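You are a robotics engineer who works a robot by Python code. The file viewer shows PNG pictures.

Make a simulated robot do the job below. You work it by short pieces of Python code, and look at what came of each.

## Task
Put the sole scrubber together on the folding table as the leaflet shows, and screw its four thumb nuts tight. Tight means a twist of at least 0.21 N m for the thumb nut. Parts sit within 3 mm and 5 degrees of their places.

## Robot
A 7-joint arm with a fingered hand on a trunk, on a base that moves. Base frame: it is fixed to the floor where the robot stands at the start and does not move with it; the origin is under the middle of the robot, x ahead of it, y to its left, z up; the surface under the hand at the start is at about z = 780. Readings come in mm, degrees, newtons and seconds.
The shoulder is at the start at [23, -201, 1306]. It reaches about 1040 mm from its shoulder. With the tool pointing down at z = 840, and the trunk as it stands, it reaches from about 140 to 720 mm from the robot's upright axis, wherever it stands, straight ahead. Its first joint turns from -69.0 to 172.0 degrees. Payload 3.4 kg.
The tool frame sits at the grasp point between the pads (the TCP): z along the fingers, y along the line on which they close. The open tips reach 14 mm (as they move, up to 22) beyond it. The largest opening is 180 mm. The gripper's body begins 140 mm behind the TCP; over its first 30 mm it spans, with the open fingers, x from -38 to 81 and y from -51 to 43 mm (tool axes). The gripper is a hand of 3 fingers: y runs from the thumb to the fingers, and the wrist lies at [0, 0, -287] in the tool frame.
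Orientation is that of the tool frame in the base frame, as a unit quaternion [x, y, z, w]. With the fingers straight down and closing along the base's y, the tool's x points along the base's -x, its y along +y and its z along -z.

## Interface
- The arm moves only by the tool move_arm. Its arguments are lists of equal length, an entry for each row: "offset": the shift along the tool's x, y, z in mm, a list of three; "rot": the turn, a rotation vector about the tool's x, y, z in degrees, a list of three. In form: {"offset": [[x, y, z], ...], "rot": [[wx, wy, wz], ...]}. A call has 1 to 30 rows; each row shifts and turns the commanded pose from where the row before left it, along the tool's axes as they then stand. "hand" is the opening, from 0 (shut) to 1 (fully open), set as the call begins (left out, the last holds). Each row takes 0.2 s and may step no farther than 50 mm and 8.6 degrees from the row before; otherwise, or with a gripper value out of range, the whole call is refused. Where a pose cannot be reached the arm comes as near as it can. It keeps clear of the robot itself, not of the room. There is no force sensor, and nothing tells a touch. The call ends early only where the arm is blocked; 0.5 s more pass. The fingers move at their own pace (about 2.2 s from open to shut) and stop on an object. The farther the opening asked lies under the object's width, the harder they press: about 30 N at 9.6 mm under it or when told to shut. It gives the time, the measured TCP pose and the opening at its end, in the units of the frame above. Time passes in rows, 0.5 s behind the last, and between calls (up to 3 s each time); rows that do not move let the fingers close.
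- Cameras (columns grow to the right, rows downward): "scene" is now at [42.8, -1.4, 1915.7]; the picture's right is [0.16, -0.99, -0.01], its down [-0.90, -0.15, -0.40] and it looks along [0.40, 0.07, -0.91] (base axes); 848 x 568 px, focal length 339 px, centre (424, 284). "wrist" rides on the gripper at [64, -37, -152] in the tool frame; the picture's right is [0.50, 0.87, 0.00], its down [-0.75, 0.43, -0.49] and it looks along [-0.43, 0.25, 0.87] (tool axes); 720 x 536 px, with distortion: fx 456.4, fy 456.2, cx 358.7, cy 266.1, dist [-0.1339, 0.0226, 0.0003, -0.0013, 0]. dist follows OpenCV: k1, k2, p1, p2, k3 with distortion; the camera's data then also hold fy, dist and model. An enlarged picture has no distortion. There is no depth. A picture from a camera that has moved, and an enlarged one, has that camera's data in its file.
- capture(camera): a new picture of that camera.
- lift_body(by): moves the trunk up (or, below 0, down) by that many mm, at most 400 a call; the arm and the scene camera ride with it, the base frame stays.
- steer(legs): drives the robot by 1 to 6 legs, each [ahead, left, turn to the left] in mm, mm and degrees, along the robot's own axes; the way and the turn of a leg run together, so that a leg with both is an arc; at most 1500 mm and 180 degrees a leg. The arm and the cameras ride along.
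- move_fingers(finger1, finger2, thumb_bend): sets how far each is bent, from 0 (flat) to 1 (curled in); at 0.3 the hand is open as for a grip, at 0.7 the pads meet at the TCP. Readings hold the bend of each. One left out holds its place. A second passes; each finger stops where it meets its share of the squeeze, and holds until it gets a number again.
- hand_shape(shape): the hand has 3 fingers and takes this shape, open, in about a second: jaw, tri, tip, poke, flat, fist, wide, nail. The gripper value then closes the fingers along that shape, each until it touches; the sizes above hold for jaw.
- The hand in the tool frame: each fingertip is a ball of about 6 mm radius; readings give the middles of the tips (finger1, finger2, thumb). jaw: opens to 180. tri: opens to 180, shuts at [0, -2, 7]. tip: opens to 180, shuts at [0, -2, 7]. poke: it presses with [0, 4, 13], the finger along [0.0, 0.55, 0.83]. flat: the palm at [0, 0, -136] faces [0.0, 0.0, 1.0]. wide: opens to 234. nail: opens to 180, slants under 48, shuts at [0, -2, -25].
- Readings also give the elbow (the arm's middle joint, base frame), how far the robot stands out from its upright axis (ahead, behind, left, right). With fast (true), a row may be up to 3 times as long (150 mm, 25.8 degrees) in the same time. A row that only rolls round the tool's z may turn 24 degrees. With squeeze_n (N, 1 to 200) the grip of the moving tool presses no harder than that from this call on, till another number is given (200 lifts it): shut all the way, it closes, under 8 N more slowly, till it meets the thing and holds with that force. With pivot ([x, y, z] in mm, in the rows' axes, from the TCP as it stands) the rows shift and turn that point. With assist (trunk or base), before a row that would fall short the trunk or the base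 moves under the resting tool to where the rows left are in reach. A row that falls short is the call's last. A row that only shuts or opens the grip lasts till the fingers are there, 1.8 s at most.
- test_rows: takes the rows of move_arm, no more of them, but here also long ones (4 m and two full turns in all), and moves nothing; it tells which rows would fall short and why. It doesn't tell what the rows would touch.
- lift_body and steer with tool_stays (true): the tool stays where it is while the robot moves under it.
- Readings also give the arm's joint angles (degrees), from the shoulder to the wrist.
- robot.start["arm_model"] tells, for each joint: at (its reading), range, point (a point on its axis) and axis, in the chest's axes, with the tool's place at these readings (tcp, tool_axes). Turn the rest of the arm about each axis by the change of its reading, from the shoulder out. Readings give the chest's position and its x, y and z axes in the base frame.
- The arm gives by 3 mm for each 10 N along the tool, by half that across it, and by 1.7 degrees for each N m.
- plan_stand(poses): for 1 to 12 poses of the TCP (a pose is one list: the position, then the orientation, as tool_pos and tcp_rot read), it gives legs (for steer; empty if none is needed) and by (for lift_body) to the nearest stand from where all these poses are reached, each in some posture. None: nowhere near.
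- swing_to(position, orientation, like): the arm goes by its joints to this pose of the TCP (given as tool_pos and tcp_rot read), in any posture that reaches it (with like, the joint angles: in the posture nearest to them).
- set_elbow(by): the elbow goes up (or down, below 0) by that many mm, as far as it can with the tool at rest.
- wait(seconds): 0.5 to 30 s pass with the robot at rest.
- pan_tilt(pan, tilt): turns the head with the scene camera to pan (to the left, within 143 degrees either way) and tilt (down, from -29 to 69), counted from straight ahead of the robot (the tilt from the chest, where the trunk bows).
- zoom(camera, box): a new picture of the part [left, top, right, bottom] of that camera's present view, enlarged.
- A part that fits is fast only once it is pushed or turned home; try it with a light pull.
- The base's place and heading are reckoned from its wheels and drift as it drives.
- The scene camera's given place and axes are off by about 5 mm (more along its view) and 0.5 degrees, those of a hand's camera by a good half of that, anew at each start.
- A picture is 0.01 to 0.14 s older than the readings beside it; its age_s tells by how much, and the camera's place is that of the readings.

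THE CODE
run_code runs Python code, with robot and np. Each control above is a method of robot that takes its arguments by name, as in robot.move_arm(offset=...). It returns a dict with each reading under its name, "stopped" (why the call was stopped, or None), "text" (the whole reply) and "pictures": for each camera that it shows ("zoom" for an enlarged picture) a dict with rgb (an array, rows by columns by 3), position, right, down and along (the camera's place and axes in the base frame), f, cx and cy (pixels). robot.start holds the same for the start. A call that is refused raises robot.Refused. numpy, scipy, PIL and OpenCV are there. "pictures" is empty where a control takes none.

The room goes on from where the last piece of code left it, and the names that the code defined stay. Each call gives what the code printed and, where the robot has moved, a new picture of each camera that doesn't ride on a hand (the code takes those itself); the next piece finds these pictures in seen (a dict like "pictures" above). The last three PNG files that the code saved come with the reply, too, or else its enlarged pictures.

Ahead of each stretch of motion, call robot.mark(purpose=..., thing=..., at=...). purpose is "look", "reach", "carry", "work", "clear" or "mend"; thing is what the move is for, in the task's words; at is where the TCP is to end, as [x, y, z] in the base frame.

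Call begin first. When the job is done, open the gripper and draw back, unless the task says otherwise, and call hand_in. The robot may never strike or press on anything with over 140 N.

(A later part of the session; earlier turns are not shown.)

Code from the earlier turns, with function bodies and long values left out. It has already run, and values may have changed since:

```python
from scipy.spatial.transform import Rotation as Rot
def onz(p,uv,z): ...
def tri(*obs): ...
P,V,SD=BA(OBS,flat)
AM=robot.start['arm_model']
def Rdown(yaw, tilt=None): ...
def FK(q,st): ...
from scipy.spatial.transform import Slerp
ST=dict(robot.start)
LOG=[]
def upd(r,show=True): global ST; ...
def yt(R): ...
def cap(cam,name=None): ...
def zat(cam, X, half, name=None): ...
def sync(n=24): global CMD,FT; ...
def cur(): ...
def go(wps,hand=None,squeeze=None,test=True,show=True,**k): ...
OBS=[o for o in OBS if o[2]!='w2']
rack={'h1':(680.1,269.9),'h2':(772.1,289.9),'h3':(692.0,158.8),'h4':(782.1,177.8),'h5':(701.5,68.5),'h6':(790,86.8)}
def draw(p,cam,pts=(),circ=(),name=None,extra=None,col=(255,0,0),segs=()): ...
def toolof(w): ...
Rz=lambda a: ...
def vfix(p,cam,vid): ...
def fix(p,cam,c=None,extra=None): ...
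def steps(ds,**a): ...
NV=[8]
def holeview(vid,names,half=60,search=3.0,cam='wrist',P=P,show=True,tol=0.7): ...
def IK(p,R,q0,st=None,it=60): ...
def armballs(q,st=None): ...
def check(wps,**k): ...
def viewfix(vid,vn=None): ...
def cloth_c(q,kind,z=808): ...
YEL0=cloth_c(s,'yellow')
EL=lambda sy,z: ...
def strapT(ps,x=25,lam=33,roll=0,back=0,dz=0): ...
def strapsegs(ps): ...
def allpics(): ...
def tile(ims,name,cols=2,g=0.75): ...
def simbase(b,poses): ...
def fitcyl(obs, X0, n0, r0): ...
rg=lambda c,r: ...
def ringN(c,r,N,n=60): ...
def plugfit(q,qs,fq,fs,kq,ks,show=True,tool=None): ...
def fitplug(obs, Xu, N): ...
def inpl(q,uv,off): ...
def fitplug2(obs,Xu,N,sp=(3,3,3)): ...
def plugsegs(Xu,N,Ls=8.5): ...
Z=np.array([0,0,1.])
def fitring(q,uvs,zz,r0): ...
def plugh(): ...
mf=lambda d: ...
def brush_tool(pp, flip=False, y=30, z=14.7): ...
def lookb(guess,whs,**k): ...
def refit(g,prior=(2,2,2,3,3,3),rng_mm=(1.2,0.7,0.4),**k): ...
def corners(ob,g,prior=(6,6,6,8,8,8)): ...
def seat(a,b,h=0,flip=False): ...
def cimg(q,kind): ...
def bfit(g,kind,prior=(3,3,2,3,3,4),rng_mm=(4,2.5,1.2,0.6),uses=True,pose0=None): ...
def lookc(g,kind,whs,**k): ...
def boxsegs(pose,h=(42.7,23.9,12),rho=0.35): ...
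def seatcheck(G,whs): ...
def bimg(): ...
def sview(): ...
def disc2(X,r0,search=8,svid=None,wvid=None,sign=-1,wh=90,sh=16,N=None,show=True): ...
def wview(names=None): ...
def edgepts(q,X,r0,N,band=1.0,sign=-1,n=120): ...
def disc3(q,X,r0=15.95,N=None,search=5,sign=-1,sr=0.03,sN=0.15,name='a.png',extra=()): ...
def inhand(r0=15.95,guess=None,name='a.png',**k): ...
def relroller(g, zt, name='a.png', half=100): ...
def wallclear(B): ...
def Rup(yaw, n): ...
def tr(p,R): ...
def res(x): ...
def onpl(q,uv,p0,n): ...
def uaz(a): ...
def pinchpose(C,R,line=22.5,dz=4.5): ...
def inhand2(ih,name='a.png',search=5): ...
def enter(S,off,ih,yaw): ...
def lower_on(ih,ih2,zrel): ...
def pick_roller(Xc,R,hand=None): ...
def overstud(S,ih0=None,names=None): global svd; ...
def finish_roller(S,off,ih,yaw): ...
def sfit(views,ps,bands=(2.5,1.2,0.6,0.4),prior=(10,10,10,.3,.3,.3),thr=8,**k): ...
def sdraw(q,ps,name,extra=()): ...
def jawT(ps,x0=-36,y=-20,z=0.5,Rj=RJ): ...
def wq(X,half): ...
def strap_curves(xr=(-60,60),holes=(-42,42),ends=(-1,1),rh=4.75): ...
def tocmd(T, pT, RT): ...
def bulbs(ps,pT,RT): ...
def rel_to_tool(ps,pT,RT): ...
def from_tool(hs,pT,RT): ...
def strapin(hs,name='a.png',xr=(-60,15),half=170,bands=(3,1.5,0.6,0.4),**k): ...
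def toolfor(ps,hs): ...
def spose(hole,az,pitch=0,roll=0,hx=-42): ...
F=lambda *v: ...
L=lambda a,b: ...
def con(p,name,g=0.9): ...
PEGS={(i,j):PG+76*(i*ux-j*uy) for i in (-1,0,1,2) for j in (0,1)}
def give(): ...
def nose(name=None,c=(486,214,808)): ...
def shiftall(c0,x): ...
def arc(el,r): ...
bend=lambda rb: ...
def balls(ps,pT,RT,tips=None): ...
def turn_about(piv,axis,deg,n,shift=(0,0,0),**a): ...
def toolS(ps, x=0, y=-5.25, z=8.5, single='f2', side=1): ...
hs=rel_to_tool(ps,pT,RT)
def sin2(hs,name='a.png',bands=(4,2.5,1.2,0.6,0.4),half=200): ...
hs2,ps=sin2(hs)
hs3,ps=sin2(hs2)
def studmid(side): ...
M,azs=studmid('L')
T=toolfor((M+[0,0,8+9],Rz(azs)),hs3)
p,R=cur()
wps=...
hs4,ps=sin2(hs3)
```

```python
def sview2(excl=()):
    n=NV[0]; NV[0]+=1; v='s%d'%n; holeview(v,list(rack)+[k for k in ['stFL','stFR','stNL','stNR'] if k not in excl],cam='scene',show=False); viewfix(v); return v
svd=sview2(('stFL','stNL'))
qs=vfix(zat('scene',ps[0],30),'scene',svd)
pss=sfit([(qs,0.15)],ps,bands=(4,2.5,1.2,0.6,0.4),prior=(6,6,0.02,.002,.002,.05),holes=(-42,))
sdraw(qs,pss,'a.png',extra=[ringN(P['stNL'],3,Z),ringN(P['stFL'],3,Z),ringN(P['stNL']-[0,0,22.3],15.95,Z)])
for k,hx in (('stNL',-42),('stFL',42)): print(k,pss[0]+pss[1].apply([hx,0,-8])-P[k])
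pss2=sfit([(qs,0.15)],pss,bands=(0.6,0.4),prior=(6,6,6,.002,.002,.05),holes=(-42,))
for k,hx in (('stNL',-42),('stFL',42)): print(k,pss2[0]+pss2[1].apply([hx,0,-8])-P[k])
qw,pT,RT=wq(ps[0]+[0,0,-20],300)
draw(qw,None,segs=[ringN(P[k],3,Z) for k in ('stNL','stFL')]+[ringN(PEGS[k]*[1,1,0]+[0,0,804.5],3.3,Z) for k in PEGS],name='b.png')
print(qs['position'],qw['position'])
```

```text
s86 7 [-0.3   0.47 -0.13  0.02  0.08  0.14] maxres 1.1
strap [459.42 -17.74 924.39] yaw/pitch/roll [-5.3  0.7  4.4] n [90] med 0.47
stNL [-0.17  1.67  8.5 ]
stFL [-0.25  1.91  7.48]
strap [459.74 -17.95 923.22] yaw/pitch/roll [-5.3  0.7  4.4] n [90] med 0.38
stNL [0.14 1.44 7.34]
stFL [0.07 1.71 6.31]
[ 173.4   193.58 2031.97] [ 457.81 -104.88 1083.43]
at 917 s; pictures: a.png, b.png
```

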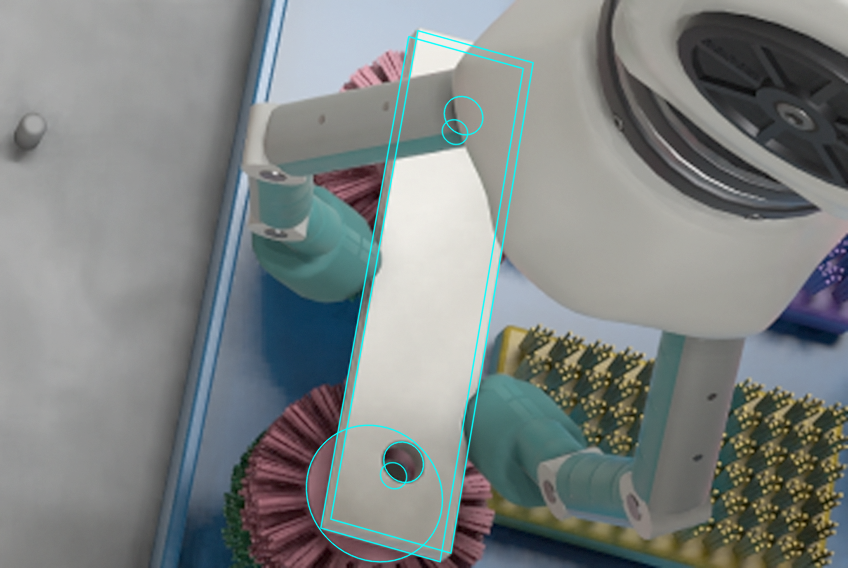

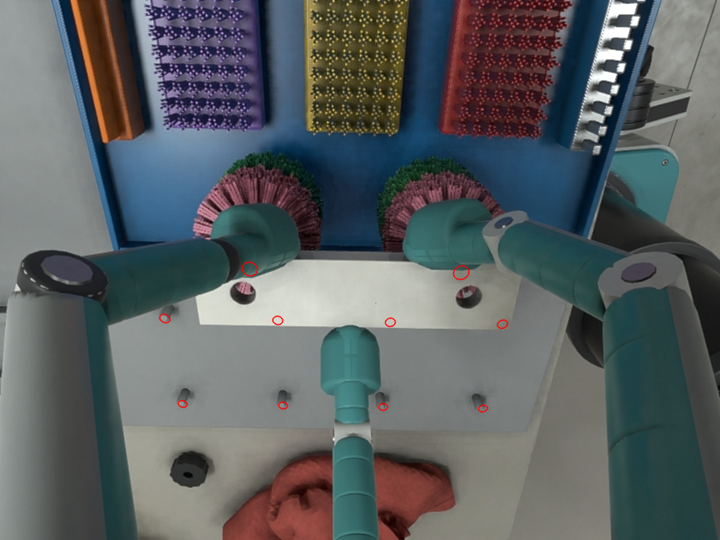

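```python
q=vfix(zat('scene',P['stNL']-[0,0,10],14),'scene',svd)
draw(q,None,segs=[ringN(P['stNL'],3,Z),ringN(P['stNL']-[0,0,22.3],15.95,Z),ringN(P['stNL']-[0,0,22.3],4,Z)],name='a.png',col=(0,255,255))
q=vfix(zat('scene',P['stNR']-[0,0,10],14),'scene',svd)
draw(q,None,segs=[ringN(P['stNR'],3,Z),ringN(P['stNR']-[0,0,22.3],15.95,Z),ringN(P['stNR']-[0,0,22.3],4,Z)],name='b.png',col=(0,255,255))
print([ (o[3]) for o in OBS if o[2]==svd])
q,pT,RT=wq(ps[0]+ps[1].apply([-42,0,-5]),40); con(q,'c.png',0.7)
```

```text
['h1', 'h2', 'h3', 'h4', 'h5', 'stFR', 'stNR']
at 917 s; pictures: a.png, b.png, c.png
```

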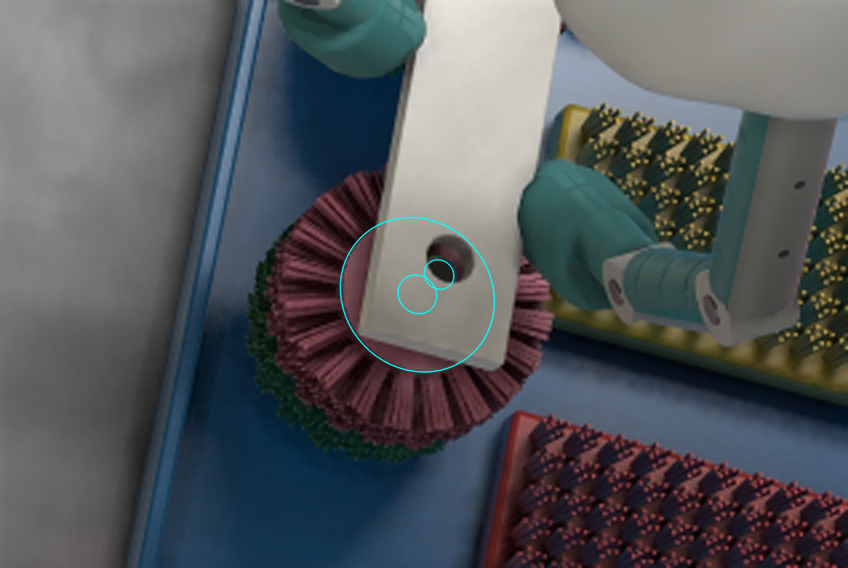

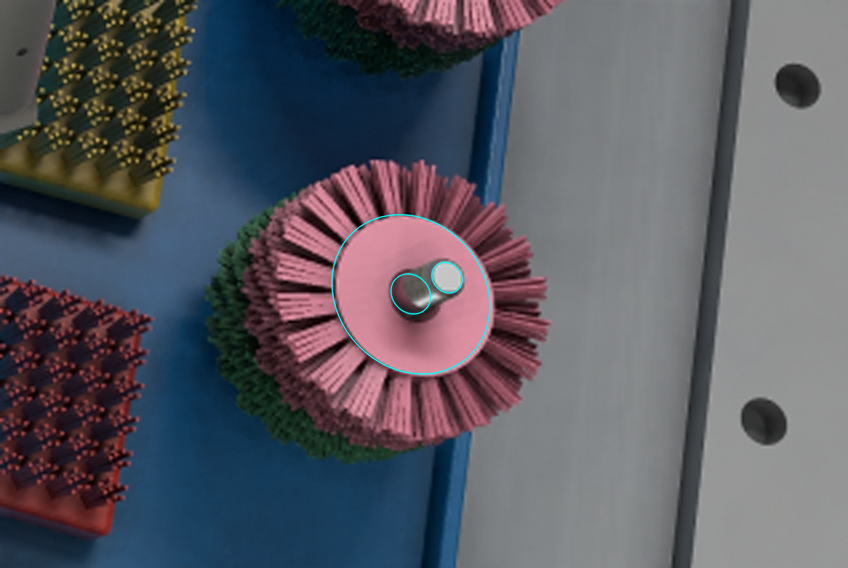

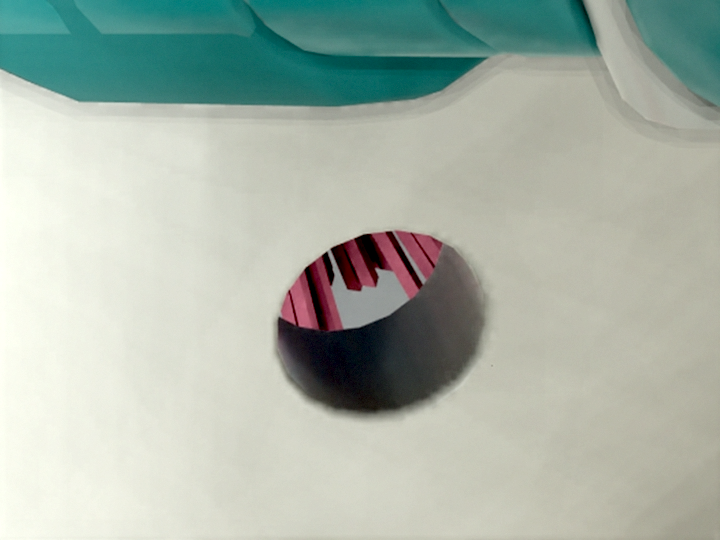

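```python
r=steps([[0,-0.9,-3],[0,-0.6,-2.5],[0,0,-1]])
hs4,ps=sin2(hs4,name=None,bands=(1.2,0.6,0.4))
q,pT,RT=wq(ps[0]+ps[1].apply([-42,0,-5]),30); con(q,'a.png',0.7)
q,pT,RT=wq(ps[0]+ps[1].apply([42,0,-5]),30); con(q,'b.png',0.7)
svd=sview2(('stFL','stNL'))
qs=vfix(zat('scene',ps[0],30),'scene',svd)
pss=sfit([(qs,0.15)],ps,bands=(2.5,1.2,0.6,0.4),prior=(6,6,0.02,.002,.002,.05),holes=(-42,))
for k,hx in (('stNL',-42),('stFL',42)): print(k,pss[0]+pss[1].apply([hx,0,0])-P[k],ps[0]+ps[1].apply([hx,0,0])-P[k])
q=vfix(zat('scene',P['stNL'],10),'scene',svd); con(q,'c.png',0.6)
```

```text
t 918.4 stop None pos [459.4, -24.7, 925.9] yaw/tilt (55.79, [2.83, -0.7, 0.0]) gap 33.8 bend [0.61, 0.62, 0.6] 
  tips [[23.3, 14.5, 7.6], [-20.6, 11.1, 9.1], [0.4, -29.9, 8.3]] 
  q [63.1, 66.7, -94.1, 124.3, -115.5, 70.2, 96.3] elb [330.2, -345.8, 1334.3] base [148.8, 194.5, -0.1] chest [149.9, 187.2, 1417.1]
  cmd [460.18 -25.74 927.15] (55.9, [2.73, -0.93, 0.0]) meas-cmd [-0.78  1.04 -1.25] [ 0.1   0.23 -0.1 ]
strap [458.97 -17.65 918.41] yaw/pitch/roll [-5.2  0.3  0.7] n [131] med 0.42
f1 strap frame [-22.9 -18.1  -0.2] z 918.1
f2 strap frame [ 1.3 18.7  0.1] z 918.7
th strap frame [ 27.  -19.5  -0.2] z 917.8
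s87 7 [-0.4   0.52 -0.16  0.03  0.07  0.16] maxres 1.1
strap [458.73 -17.84 918.41] yaw/pitch/roll [-5.3  1.   5. ] n [91] med 0.38
stNL [-0.82  0.96 10.72] [-0.59  1.08 10.23]
stFL [-0.91  1.17  9.26] [-0.65  1.42  9.75]
at 918 s; pictures: scene, a.png, b.png, c.png
```

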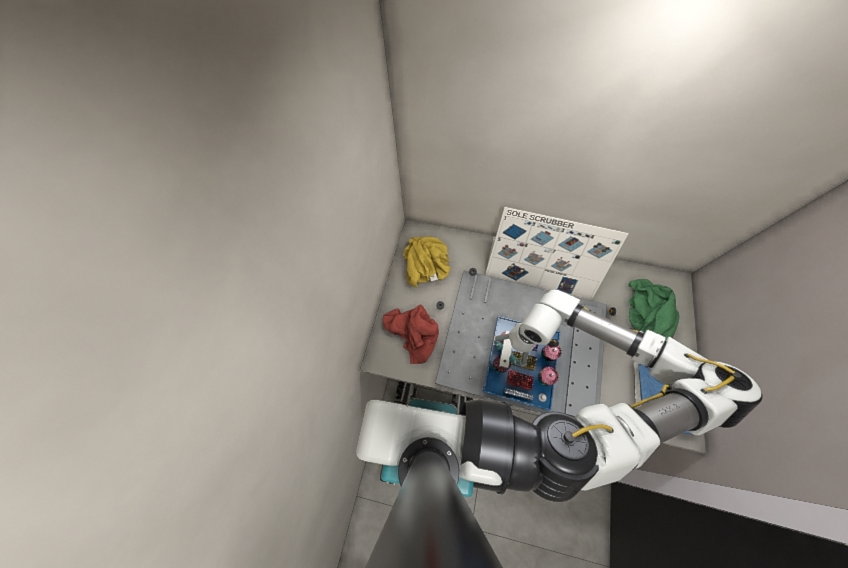

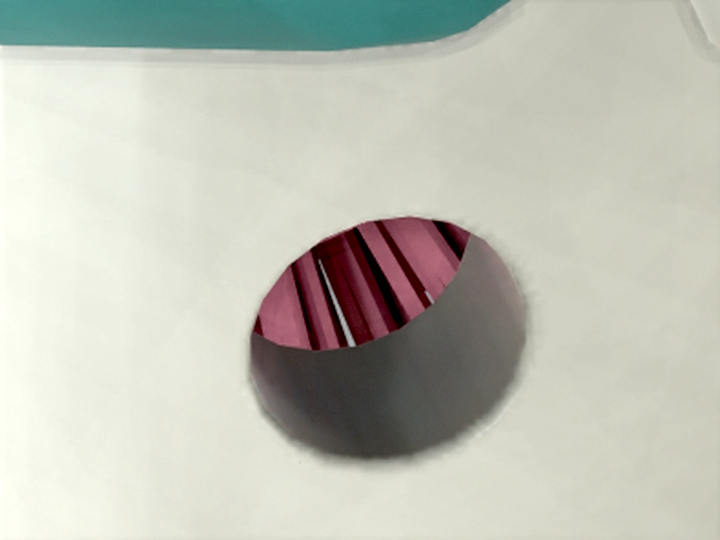

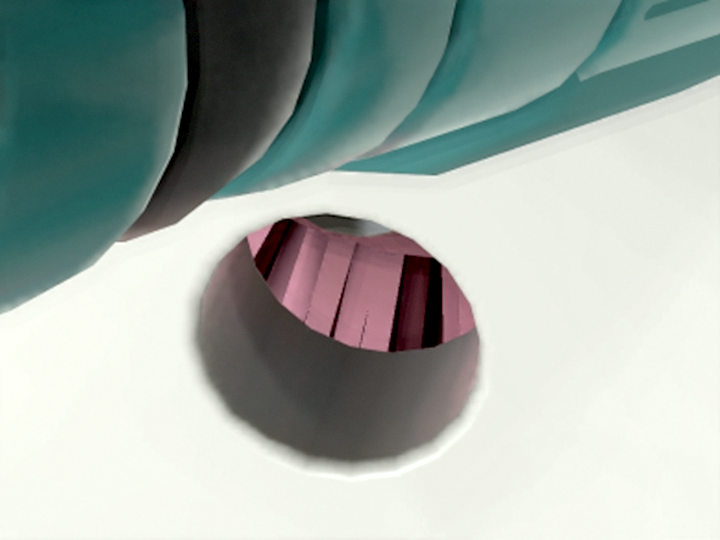

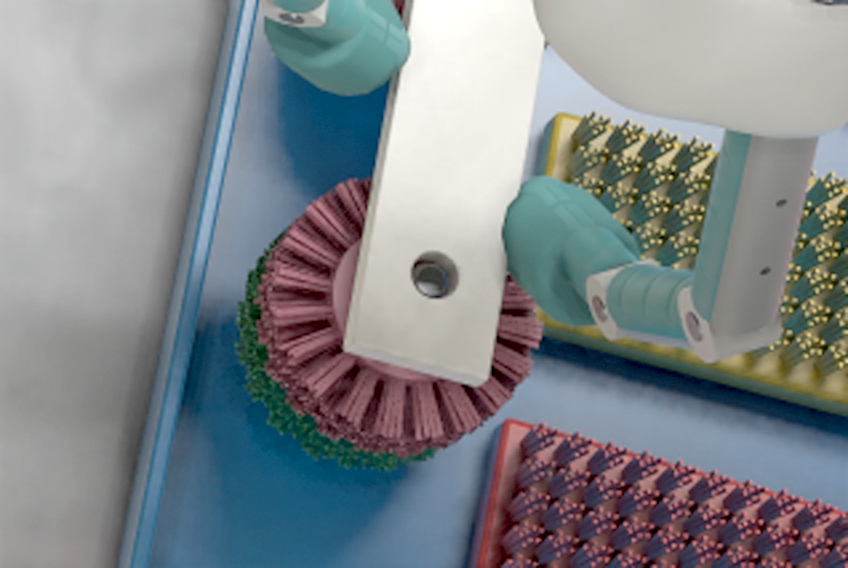

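```python
r=steps([[0.7,-1.2,0],[0,0,-1.5],[0,0,-2],[0,0,-2],[0,0,-2]])
hs5,ps=sin2(hs4,name='a.png',bands=(2.5,1.2,0.6,0.4)); print(hs5[0]-hs4[0],np.degrees((hs5[1]*hs4[1].inv()).as_rotvec()))
q=vfix(zat('scene',P['stNL'],10),'scene',svd); con(q,'c.png',0.6)
```

```text
t 919.8 stop None pos [460.8, -27.2, 918.4] yaw/tilt (55.79, [2.83, -0.7, 0.0]) gap 33.8 bend [0.61, 0.62, 0.6] 
  tips [[23.3, 14.5, 7.6], [-20.6, 11.1, 9.1], [0.4, -29.9, 8.3]] 
  q [62.4, 66.6, -94.3, 123.5, -116.0, 69.4, 95.9] elb [330.3, -346.8, 1331.1] base [148.8, 194.5, -0.1] chest [149.8, 187.1, 1417.1]
  cmd [460.88 -26.94 919.65] (55.9, [2.73, -0.93, 0.0]) meas-cmd [-0.08 -0.26 -1.25] [ 0.1   0.23 -0.1 ]
strap [459.89 -18.88 911.55] yaw/pitch/roll [-5.2  0.3  0.8] n [137] med 0.42
f1 strap frame [-22.9 -18.2   0. ] z 911.4
f2 strap frame [ 1.2 18.6  0.2] z 912.0
th strap frame [ 27.  -19.6  -0.1] z 911.1
[-0.08  0.05  0.18] [ 0.06 -0.17  0.06]
at 920 s; pictures: scene, a.png, c.png
```

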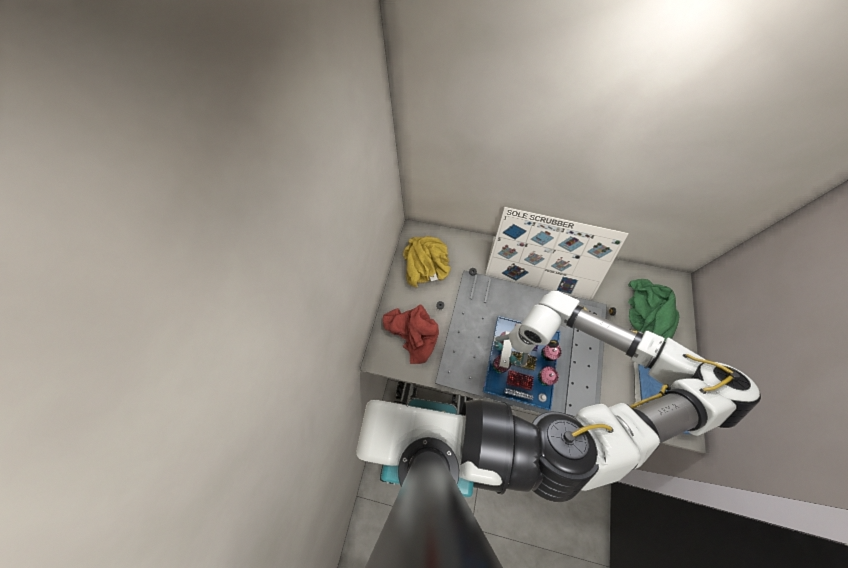

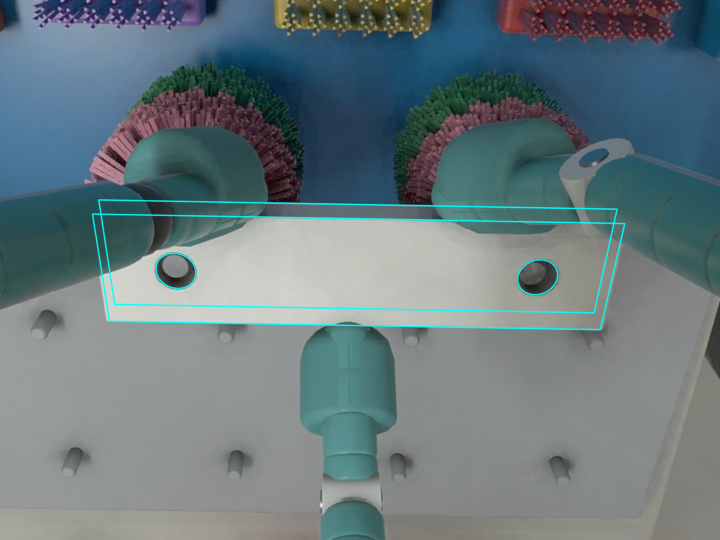

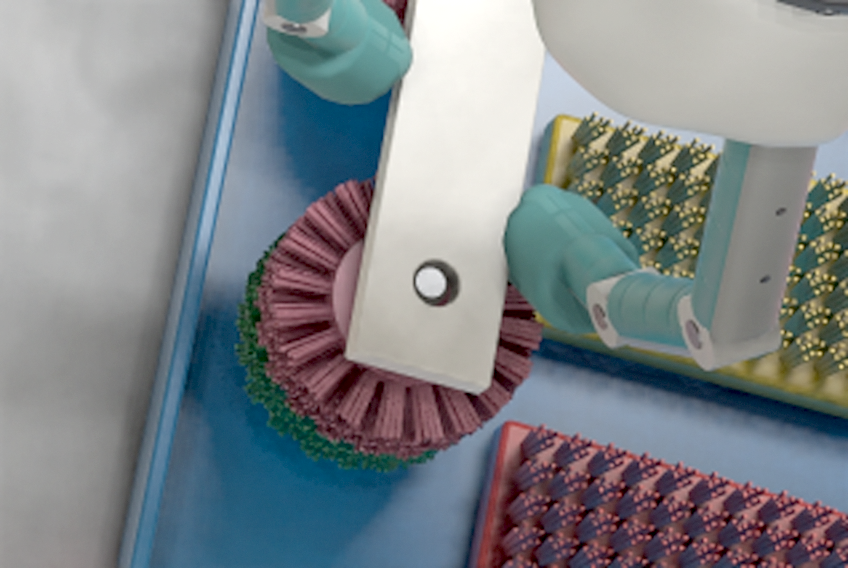

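```python
r=steps([[0,0,-4],[0,0,-5],[0,0,-4],[0,0,-2.5],[0,0,-1.2]])
hs6,ps=sin2(hs5,name='a.png',bands=(2.5,1.2,0.6,0.4)); print(hs6[0]-hs5[0],np.degrees((hs6[1]*hs5[1].inv()).as_rotvec()))
robot.mark(purpose='clear',thing='white strap',at=[470,-10,960])
r=upd(robot.move_fingers(finger1=0.56,finger2=0.56,thumb_bend=0.56))
w=cap('wrist','b.png')
q=vfix(zat('scene',M,25),'scene',svd); con(q,'c.png',0.8)
```

```text
t 921.3 stop None pos [462.2, -26.7, 903.7] yaw/tilt (55.79, [2.73, -0.76, 0.0]) gap 33.7 bend [0.61, 0.62, 0.59] 
  tips [[23.3, 12.8, 7.7], [-22.4, 11.4, 9.0], [0.0, -28.9, 7.6]] 
  q [62.1, 65.5, -96.3, 121.7, -117.3, 67.5, 96.1] elb [335.6, -344.0, 1328.1] base [148.8, 194.5, -0.1] chest [150.0, 185.3, 1418.5]
  cmd [460.88 -26.94 902.95] (55.9, [2.73, -0.93, 0.0]) meas-cmd [1.32 0.24 0.75] [ 0.    0.18 -0.1 ]
strap [460.95 -20.62 895.73] yaw/pitch/roll [-5.4  0.2 -0.1] n [125] med 0.43
f1 strap frame [-21.8 -19.1  -0.7] z 895.1
f2 strap frame [ 1.4 20.4  0.3] z 896.0
th strap frame [ 26.  -18.7  -0. ] z 895.6
[-0.18 -0.37 -0.35] [0.5  0.69 0.13]
t 922.8 stop None pos [462.1, -27.0, 903.6] yaw/tilt (55.69, [2.68, -0.66, 0.0]) gap 44.3 bend [0.59, 0.57, 0.56] 
  tips [[26.7, 15.8, 8.2], [-32.1, 16.5, 9.1], [-0.1, -36.3, 6.9]] 
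  q [62.1, 65.5, -96.3, 121.6, -117.3, 67.5, 96.0] elb [335.6, -344.0, 1328.1] base [148.8, 194.5, -0.1] chest [150.0, 185.3, 1418.4]
at 923 s; pictures: scene, a.png, b.png, c.png
```

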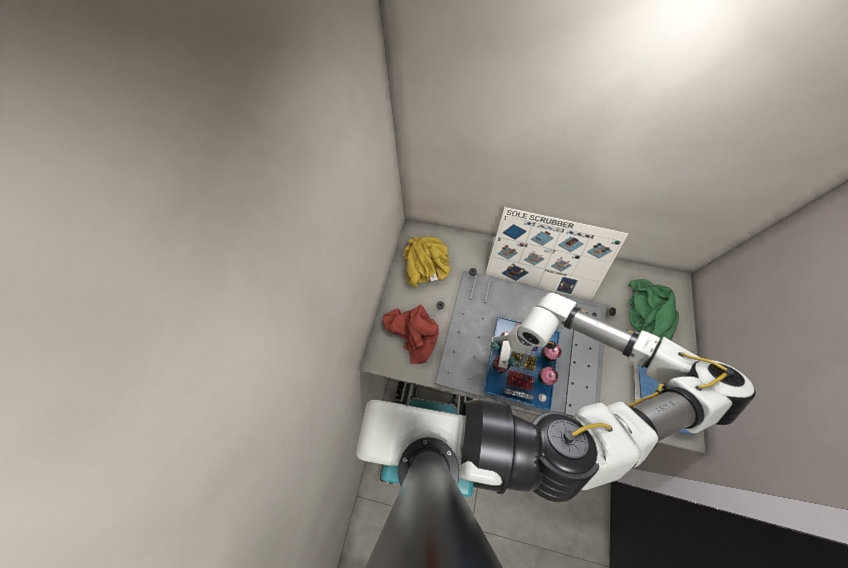

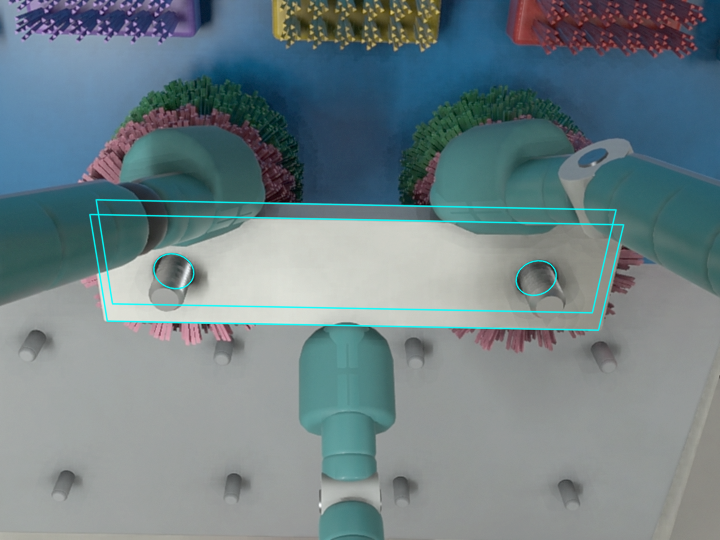

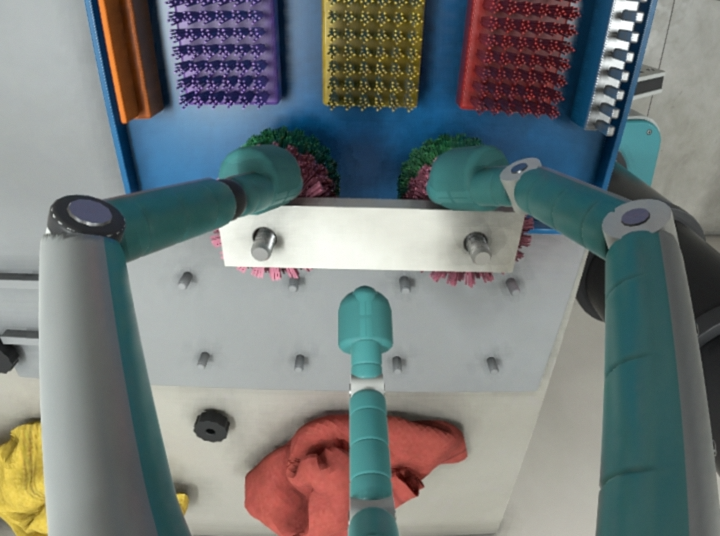

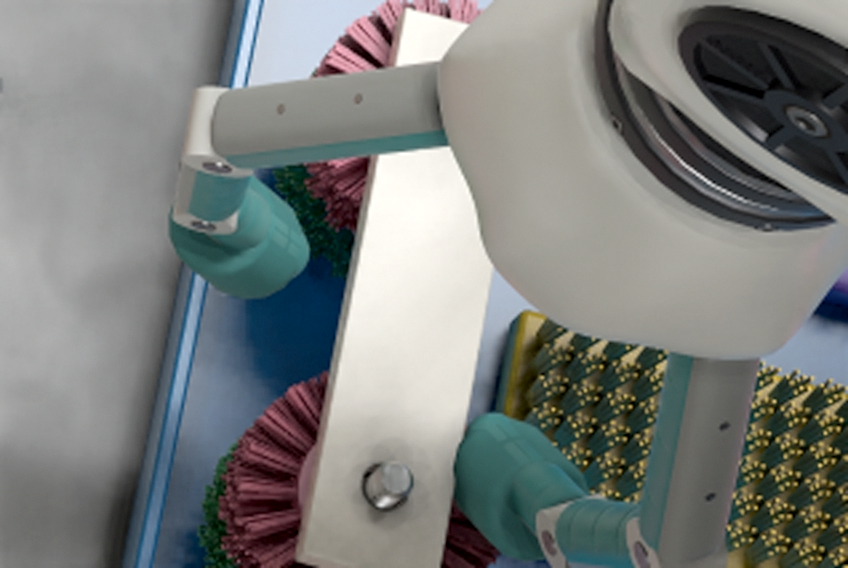

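```python
zs=fix(zat('scene',[780,290,800],45,'a.png'),'scene'); con(zs,'a.png',0.8)
z2=fix(zat('scene',[725,272,810],14),'scene'); con(z2,'b.png',0.8)
print(cloth_c(zs,'yellow',808),YEL0)
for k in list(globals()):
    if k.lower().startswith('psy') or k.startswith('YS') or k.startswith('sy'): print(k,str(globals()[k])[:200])
```

```text
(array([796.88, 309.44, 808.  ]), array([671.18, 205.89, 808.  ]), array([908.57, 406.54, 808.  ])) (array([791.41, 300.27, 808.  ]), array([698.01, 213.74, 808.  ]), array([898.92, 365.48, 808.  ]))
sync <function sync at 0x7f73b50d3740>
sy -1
at 923 s; pictures: a.png, b.png
```

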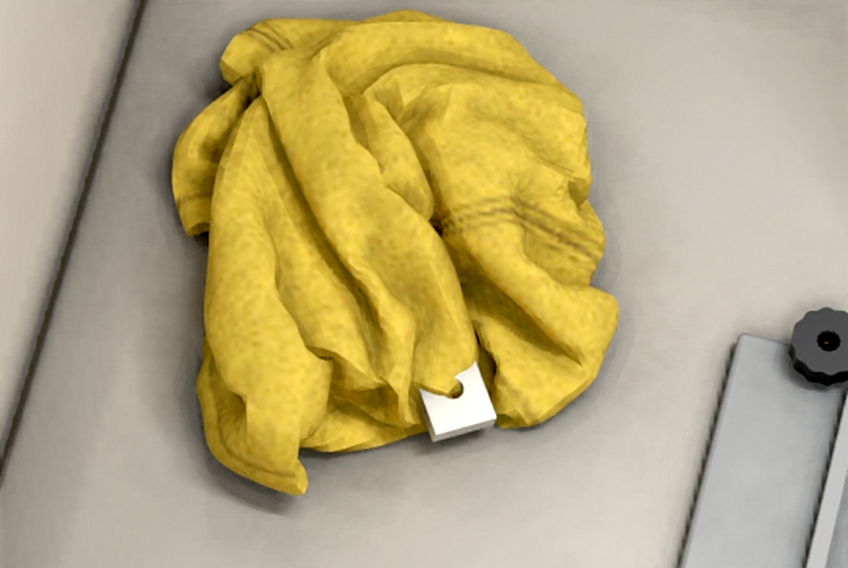

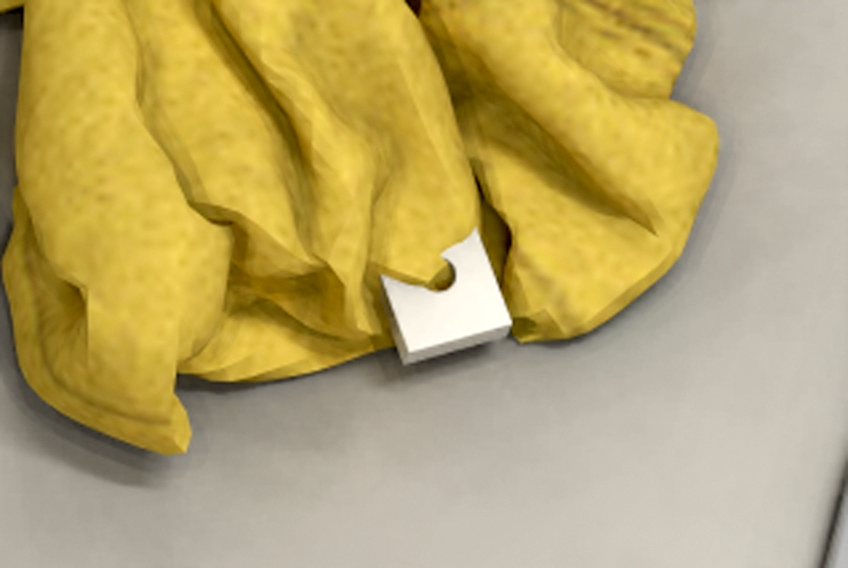

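```python
for zz in (795,805,815):
    A=onz(z2,(405,350),zz); B=onz(z2,(511,321),zz); C=onz(z2,(384,277),zz); D=onz(z2,(476,231),zz); H=onz(z2,(438,273),zz)
    print(zz,A,B,C,D,H,np.linalg.norm(A-B),np.degrees(np.arctan2(*(C-A)[[1,0]])),np.degrees(np.arctan2(*(D-B)[[1,0]])),np.degrees(np.arctan2(*(A-B)[[1,0]])))
```

```text
795 [713.19 274.95 795.  ] [725.3  250.06 795.  ] [732.11 283.35 795.  ] [748.42 262.54 795.  ] [735.39 270.15 795.  ] 27.68153529331904 23.957253946995916 28.360321672157628 115.95067813100005
805 [708.83 274.29 805.  ] [720.85 249.6  805.  ] [727.6  282.63 805.  ] [743.78 261.98 805.  ] [730.85 269.53 805.  ] 27.458033326292302 23.957253946995923 28.360321672157905 115.95067813100007
815 [704.48 273.63 815.  ] [716.4  249.15 815.  ] [723.09 281.9  815.  ] [739.14 261.43 815.  ] [726.32 268.92 815.  ] 27.234531359265567 23.957253946995934 28.360321672157838 115.95067813100012
at 923 s; pictures: none, as the robot has not moved
```

```python
print(AM.keys()); 
low=[l for l in LOG if l['chest position'][2]<1250 and abs(l['robot x, y, heading'][0]-148.8)<3]
print(low[-1]['chest position'],low[-1]['chest axes'],low[-1]['trunk travel left (down, up)'])
MR,azR=studmid('R')
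for dz in (0,-80,-140,-240):
    st=dict(ST); st['chest position']=np.array(ST['chest position'])+[0,0,dz]; print('dz',dz)
    for nm,p_,R_ in (('hover',[760,283,880],Rdown(56)),('pinch',[765,286,812],Rdown(56)),('deep',[820,310,812],Rdown(56)),('grip',[735,268,808],Rdown(86)),('studR',MR+[0,-5,-5],Rdown(56)),('nutNR',P['stNR']+[0,0,10],Rdown(100)),('nutNL',P['stNL']+[0,0,10],Rdown(100)),('nut4',[692,-417,800],Rdown(100))):
        q=np.array(ST['joint angles']); p0,R0,_=FK(q,st)
        for t in np.linspace(0.1,1,10): q,e=IK(p0+(np.array(p_)-p0)*t,Slerp([0,1],Rot.concatenate([R0,R_]))(t),q,st)
        print('  ',nm,q.round(0),round(e,1),wallclear(armballs(q,st)))
```

```text
dict_keys(['at', 'range', 'point', 'axis', 'slides', 'tcp', 'tool_axes'])
[177.3, 189.2, 1178.1] [[0.9959, 0.0058, -0.0898], [-0.0054, 1.0, 0.0045], [0.0898, -0.004, 0.9959]] [-285.0, 257.0]
dz 0
   hover [  68.   -2.  -87.   37. -106.   74.   74.] 0.1 {'right': (655, 'upper'), 'left': (112, 'wrist'), 'far': (125, 'wrist'), 'table': (217, 'hand')}
   pinch [  63.  -12.  -86.   14. -107.   66.   62.] 0.1 {'right': (674, 'upper'), 'left': (109, 'wrist'), 'far': (131, 'wrist'), 'table': (149, 'hand')}
   deep [  69.  -23.  -63.    2. -118.   55.   42.] 180.5 {'right': (696, 'upper'), 'left': (15, 'hand'), 'far': (129, 'wrist'), 'table': (246, 'hand')}
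   grip [  62.   -1.  -91.   35. -106.   67.   44.] 0.1 {'right': (653, 'upper'), 'left': (129, 'wrist'), 'far': (149, 'wrist'), 'table': (145, 'hand')}
   studR [  62.   85.  -98.  116. -110.   59.   71.] 0.3 {'right': (247, 'elbow'), 'left': (552, 'upper'), 'far': (415, 'wrist'), 'table': (241, 'hand')}
   nutNR [  64.   90. -102.  123. -113.   59.   30.] 0.0 {'right': (240, 'elbow'), 'left': (553, 'upper'), 'far': (454, 'wrist'), 'table': (255, 'hand')}
   nutNL [  66.   64. -102.  129. -120.   71.   61.] 0.1 {'right': (304, 'elbow'), 'left': (432, 'wrist'), 'far': (431, 'wrist'), 'table': (255, 'hand')}
   nut4 [ 55.  41. -89.   6. -69.  62. -51.] 0.2 {'right': (227, 'wrist'), 'left': (509, 'upper'), 'far': (164, 'cam'), 'table': (137, 'hand')}
dz -80
   hover [  74.    2.  -86.   47. -104.   81.   79.] 0.0 {'right': (647, 'upper'), 'left': (112, 'wrist'), 'far': (121, 'wrist'), 'table': (217, 'hand')}
   pinch [  69.   -2.  -87.   36. -106.   75.   74.] 0.1 {'right': (656, 'upper'), 'left': (109, 'wrist'), 'far': (120, 'wrist'), 'table': (149, 'hand')}
   deep [  72.  -23.  -70.    2. -114.   67.   49.] 100.9 {'right': (696, 'upper'), 'left': (30, 'hand'), 'far': (119, 'wrist'), 'table': (188, 'hand')}
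   grip [  69.    5.  -91.   49. -105.   74.   51.] 0.0 {'right': (642, 'upper'), 'left': (129, 'wrist'), 'far': (143, 'wrist'), 'table': (145, 'hand')}
   studR [  68.   91.  -94.  122. -104.   68.   68.] 0.0 {'right': (239, 'elbow'), 'left': (553, 'upper'), 'far': (417, 'wrist'), 'table': (240, 'hand')}
   nutNR [  70.   96.  -96.  130. -105.   69.   26.] 0.0 {'right': (235, 'elbow'), 'left': (553, 'upper'), 'far': (458, 'wrist'), 'table': (255, 'hand')}
   nutNL [  73.   68.  -97.  136. -111.   79.   60.] 0.3 {'right': (291, 'elbow'), 'left': (432, 'wrist'), 'far': (431, 'wrist'), 'table': (255, 'hand')}
   nut4 [ 63.  57. -91.  34. -78.  65. -35.] 0.1 {'right': (218, 'wrist'), 'left': (530, 'upper'), 'far': (164, 'cam'), 'table': (137, 'hand')}
dz -140
   hover [  78.    4.  -85.   51. -102.   85.   82.] 0.0 {'right': (644, 'upper'), 'left': (112, 'wrist'), 'far': (119, 'wrist'), 'table': (217, 'hand')}
   pinch [  73.    1.  -86.   44. -104.   80.   78.] 0.0 {'right': (650, 'upper'), 'left': (109, 'wrist'), 'far': (117, 'wrist'), 'table': (149, 'hand')}
   deep [  75.  -20.  -79.    2. -105.   75.   54.] 26.7 {'right': (691, 'upper'), 'left': (66, 'wrist'), 'far': (94, 'wrist'), 'table': (155, 'hand')}
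   grip [  73.    7.  -90.   56. -103.   79.   54.] 0.3 {'right': (638, 'upper'), 'left': (129, 'wrist'), 'far': (141, 'wrist'), 'table': (145, 'hand')}
   studR [ 73.  94. -89. 126. -98.  76.  67.] 0.0 {'right': (236, 'elbow'), 'left': (553, 'upper'), 'far': (419, 'wrist'), 'table': (240, 'hand')}
   nutNR [ 75. 100. -90. 133. -98.  77.  24.] 0.0 {'right': (235, 'elbow'), 'left': (552, 'upper'), 'far': (460, 'wrist'), 'table': (255, 'hand')}
   nutNL [  78.   70.  -92.  139. -102.   85.   60.] 0.0 {'right': (285, 'elbow'), 'left': (432, 'wrist'), 'far': (431, 'wrist'), 'table': (255, 'hand')}
   nut4 [ 69.  62. -91.  43. -82.  70. -31.] 0.0 {'right': (216, 'wrist'), 'left': (536, 'upper'), 'far': (164, 'cam'), 'table': (137, 'hand')}
dz -240
   hover [ 86.   5. -83.  55. -97.  93.  83.] 0.0 {'right': (642, 'upper'), 'left': (112, 'wrist'), 'far': (118, 'wrist'), 'table': (217, 'hand')}
   pinch [  81.    4.  -85.   51. -100.   88.   81.] 0.0 {'right': (645, 'upper'), 'left': (109, 'wrist'), 'far': (114, 'wrist'), 'table': (149, 'hand')}
   deep [  82.  -10.  -84.   22. -100.   86.   66.] 0.2 {'right': (672, 'upper'), 'left': (81, 'wrist'), 'far': (74, 'wrist'), 'table': (149, 'hand')}
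   grip [ 81.   9. -87.  62. -99.  87.  57.] 0.2 {'right': (625, 'elbow'), 'left': (129, 'wrist'), 'far': (139, 'wrist'), 'table': (145, 'hand')}
   studR [ 82.  97. -81. 128. -88.  91.  65.] 0.0 {'right': (235, 'elbow'), 'left': (553, 'upper'), 'far': (420, 'wrist'), 'table': (240, 'hand')}
   nutNR [ 85. 102. -80. 134. -86.  92.  23.] 0.0 {'right': (235, 'elbow'), 'left': (552, 'upper'), 'far': (461, 'wrist'), 'table': (255, 'hand')}
   nutNL [ 88.  71. -83. 140. -86.  94.  60.] 0.0 {'right': (284, 'elbow'), 'left': (432, 'wrist'), 'far': (431, 'wrist'), 'table': (255, 'hand')}
   nut4 [ 79.  67. -88.  50. -88.  80. -27.] 0.0 {'right': (215, 'wrist'), 'left': (541, 'upper'), 'far': (164, 'cam'), 'table': (137, 'hand')}
at 923 s; pictures: none, as the robot has not moved
```

```python
p,R=cur()
robot.mark(purpose='reach',thing='white strap under the yellow shirt',at=[752,279,880])
wps=[(p+[0,0,50],R),(np.array([560,90,995.]),Rdown(56)),(np.array([745,277,1010.]),Rdown(56))]
check(wps,v=45)
r=go(wps,v=45,blend=25)
r=upd(robot.lift_body(by=-130)); sync(); print(ST['chest axes'])
w=cap('wrist','a.png')
q2,pT,RT=wq([740,275,800],120); con(q2,'b.png',0.8)
z=zat('scene',studmid('L')[0],30,'c.png')
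```

```text
rows 13 q end [  77.    6.  -86.   56. -102.   85.   84.] err 0.0 clear {'right': (295, 'elbow'), 'left': (116, 'wrist'), 'far': (132, 'wrist'), 'table': (262, 'hand')} | every row is in reach
t 926.3 stop None pos [744.8, 275.6, 1009.7] yaw/tilt (55.79, [-0.11, 0.2, 0.0]) gap 50.8 bend [0.56, 0.56, 0.56] 
  tips [[33.2, 19.2, 6.6], [-33.2, 17.2, 8.9], [-0.2, -37.8, 7.3]] 
  q [76.8, 6.6, -85.1, 57.3, -103.0, 85.8, 85.1] elb [544.6, -20.4, 1332.1] base [148.8, 194.5, -0.1] chest [153.0, 190.6, 1419.2]
  cmd [ 745.  277. 1010.] (56.0, [0.0, 0.0, 0.0]) meas-cmd [-0.2 -1.4 -0.3] [-0.11  0.2  -0.21]
t 928.6 stop None pos [744.8, 278.2, 880.4] yaw/tilt (55.79, [-0.1, -0.05, -0.0]) gap 50.8 bend [0.56, 0.56, 0.56] 
  tips [[33.2, 19.2, 6.6], [-33.2, 17.2, 8.9], [-0.2, -37.8, 7.3]] 
  q [79.2, 6.8, -88.0, 58.3, -100.6, 84.4, 86.4] elb [550.8, -18.5, 1209.4] base [148.8, 194.5, -0.1] chest [157.7, 191.8, 1288.2]
CMD [745.19 278.53 880.12] (55.99, [-0.08, -0.05, -0.0]) res 0.27 FT [[32.9, 19.0, 7.0], [-33.0, 18.0, 8.1], [-0.0, -37.9, 7.0]]
[[0.9998, 0.0054, -0.0203], [-0.0053, 1.0, 0.0019], [0.0203, -0.0018, 0.9998]]
at 929 s; pictures: scene, a.png, b.png, c.png
```

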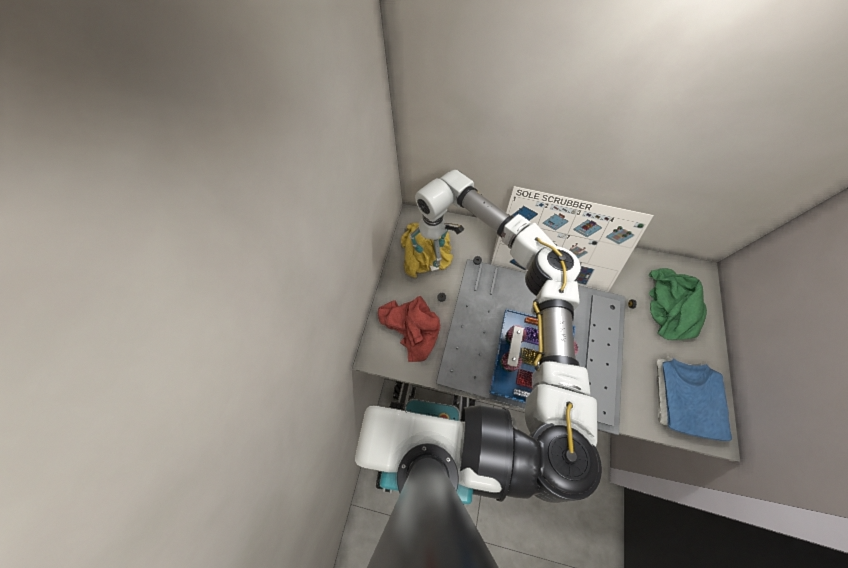

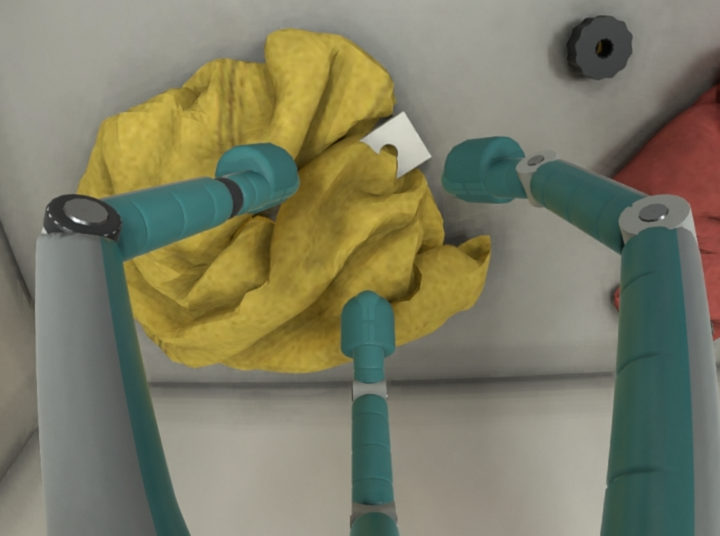

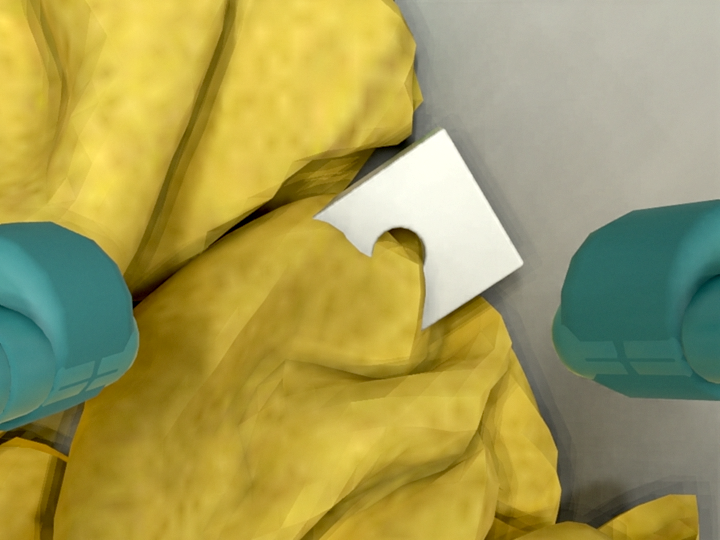

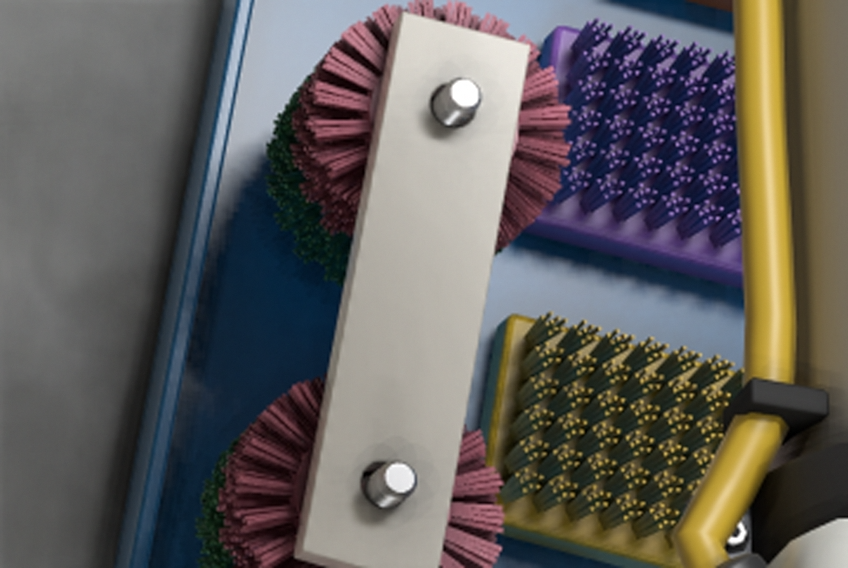

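```python
A,ra=tri((q2,(523,263)),(z2,(405,350))); B,rb=tri((q2,(443,128)),(z2,(511,321))); C,rc=tri((q2,(422,329)),(z2,(384,277))); D,rd=tri((q2,(313,218)),(z2,(476,231)))
print(A,ra,B,rb,C,rc,D,rd,np.linalg.norm(A-B))
e1=((C-A)+(D-B)); e1/=np.linalg.norm(e1); e2=A-B; e2-=e1*(e1@e2); e2/=np.linalg.norm(e2)
g=((A+B)/2+60*e1,Rot.from_matrix(np.stack([e1,e2,np.cross(e1,e2)],1))); print(g[0],g[1].as_euler('ZYX',degrees=True))
q3,pT,RT=wq((A+B)/2+10*e1,50)
psY=sfit([(q3,0.1),(z2,0.4)],g,xr=(-60,-41),holes=(-42,),ends=(-1,),bands=(1.5,0.8,0.5,0.4))
sdraw(q3,psY,'a.png'); sdraw(q2,psY,'b.png'); sdraw(zs,psY,'c.png')
for x in (-60,-42,0,42,60): print(x,psY[0]+psY[1].apply([x,0,0]))
print(pT,yt(RT))
```

```text
[710.33 274.33 801.34] [0.22, 0.22] [723.57 250.05 799.02] [0.18, 0.18] [728.56 283.35 803.78] [0.72, 0.72] [746.77 262.96 799.34] [0.73, 0.73] 27.75595524677365
[769.89 290.21 803.7 ] [27.9  -3.37  4.83]
strap [769.09 291.28 803.61] yaw/pitch/roll [28.8 -4.2  3.2] n [49, 15] med 0.32
-60 [716.63 262.49 799.26]
-42 [732.37 271.13 800.57]
0 [769.09 291.28 803.61]
42 [805.81 311.44 806.65]
60 [821.55 320.08 807.95]
[744.94 280.05 879.73] (55.72, [-0.06, -0.04, -0.0])
at 929 s; pictures: a.png, b.png, c.png
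```

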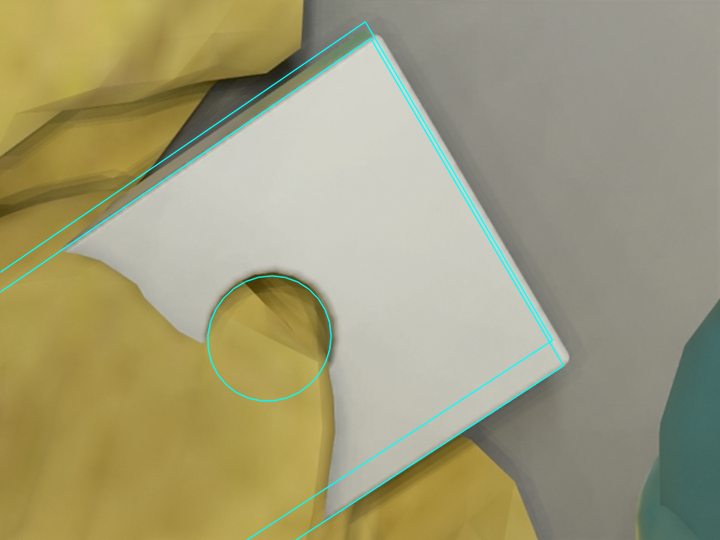

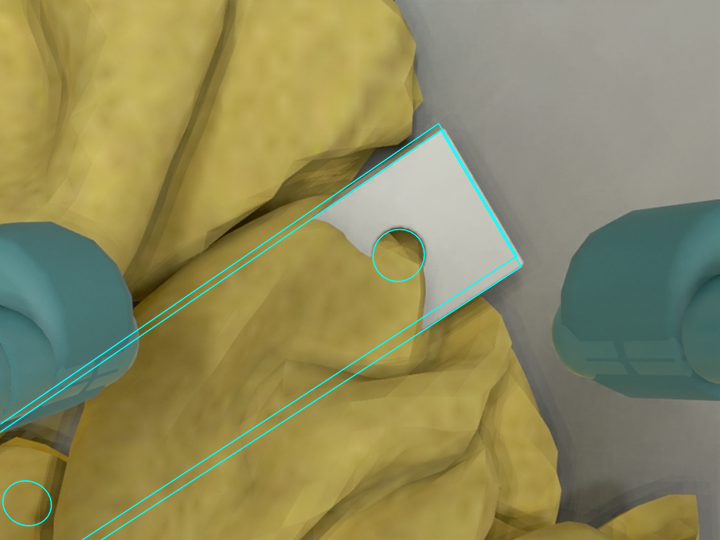

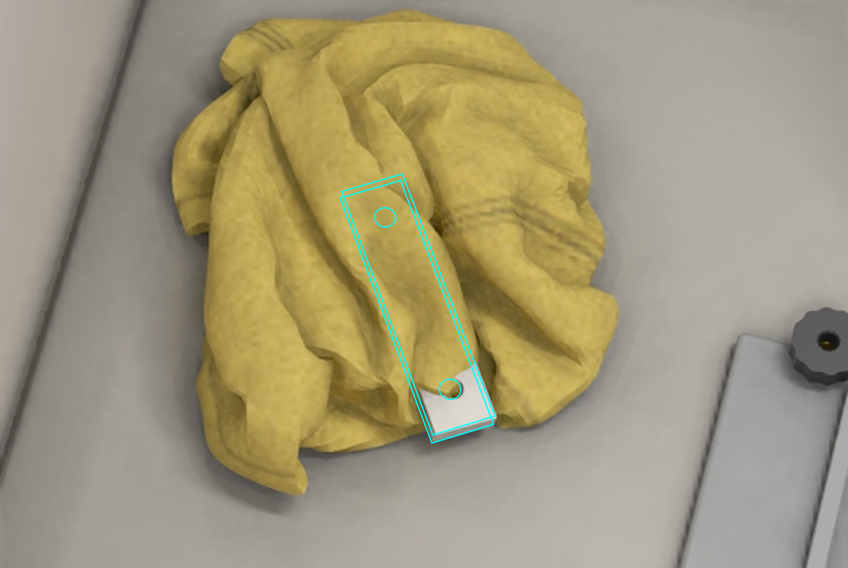

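```python
uY=uaz(28.8); vY=uaz(118.8)
X=psY[0]+psY[1].apply([-17,0,0]); T=tocmd((np.array([X[0],X[1],820.]),Rdown(58.8)),pT,RT); print(T[0],yt(T[1]))
robot.mark(purpose='work',thing='yellow shirt caught on white strap',at=T[0].tolist())
r=go([(T[0]+[0,0,25],T[1]),T],v=18,blend=10,squeeze=15)
w=cap('wrist','a.png')
q2,pT,RT=wq(psY[0]-uY*30,130); con(q2,'b.png',0.8)
psY2=sfit([(q2,0.12)],psY,xr=(-60,-41),holes=(-42,),ends=(-1,),bands=(3,1.5,0.8,0.5),prior=(3,3,3,.05,.05,.1)); sdraw(q2,psY2,'c.png'); balls(psY2,pT,RT)
```

```text
[754.48 281.6  820.39] (59.08, [-0.02, -0.01, -0.0])
t 930.2 stop None pos [754.0, 281.6, 819.5] yaw/tilt (59.18, [0.1, 0.06, 0.0]) gap 50.8 bend [0.56, 0.56, 0.56] 
  tips [[33.2, 19.2, 6.6], [-33.2, 17.2, 8.9], [-0.2, -37.8, 7.3]] 
  q [74.9, 4.0, -89.5, 51.0, -102.3, 79.4, 79.1] elb [544.6, 0.8, 1181.9] base [148.8, 194.5, -0.1] chest [157.8, 191.9, 1288.2]
  cmd [754.48 281.6  820.39] (59.08, [-0.02, -0.01, -0.0]) meas-cmd [-0.48 -0.   -0.89] [0.12 0.07 0.1 ]
strap [768.42 292.7  801.81] yaw/pitch/roll [28.6 -3.1  3.7] n [34] med 0.35
f1 strap frame [-54.8  -0.2  15.6] z 814.4
f2 strap frame [ 3.1 31.6  8.4] z 812.4
th strap frame [  2.9 -32.3  13.9] z 813.8
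at 931 s; pictures: scene, a.png, b.png, c.png
```

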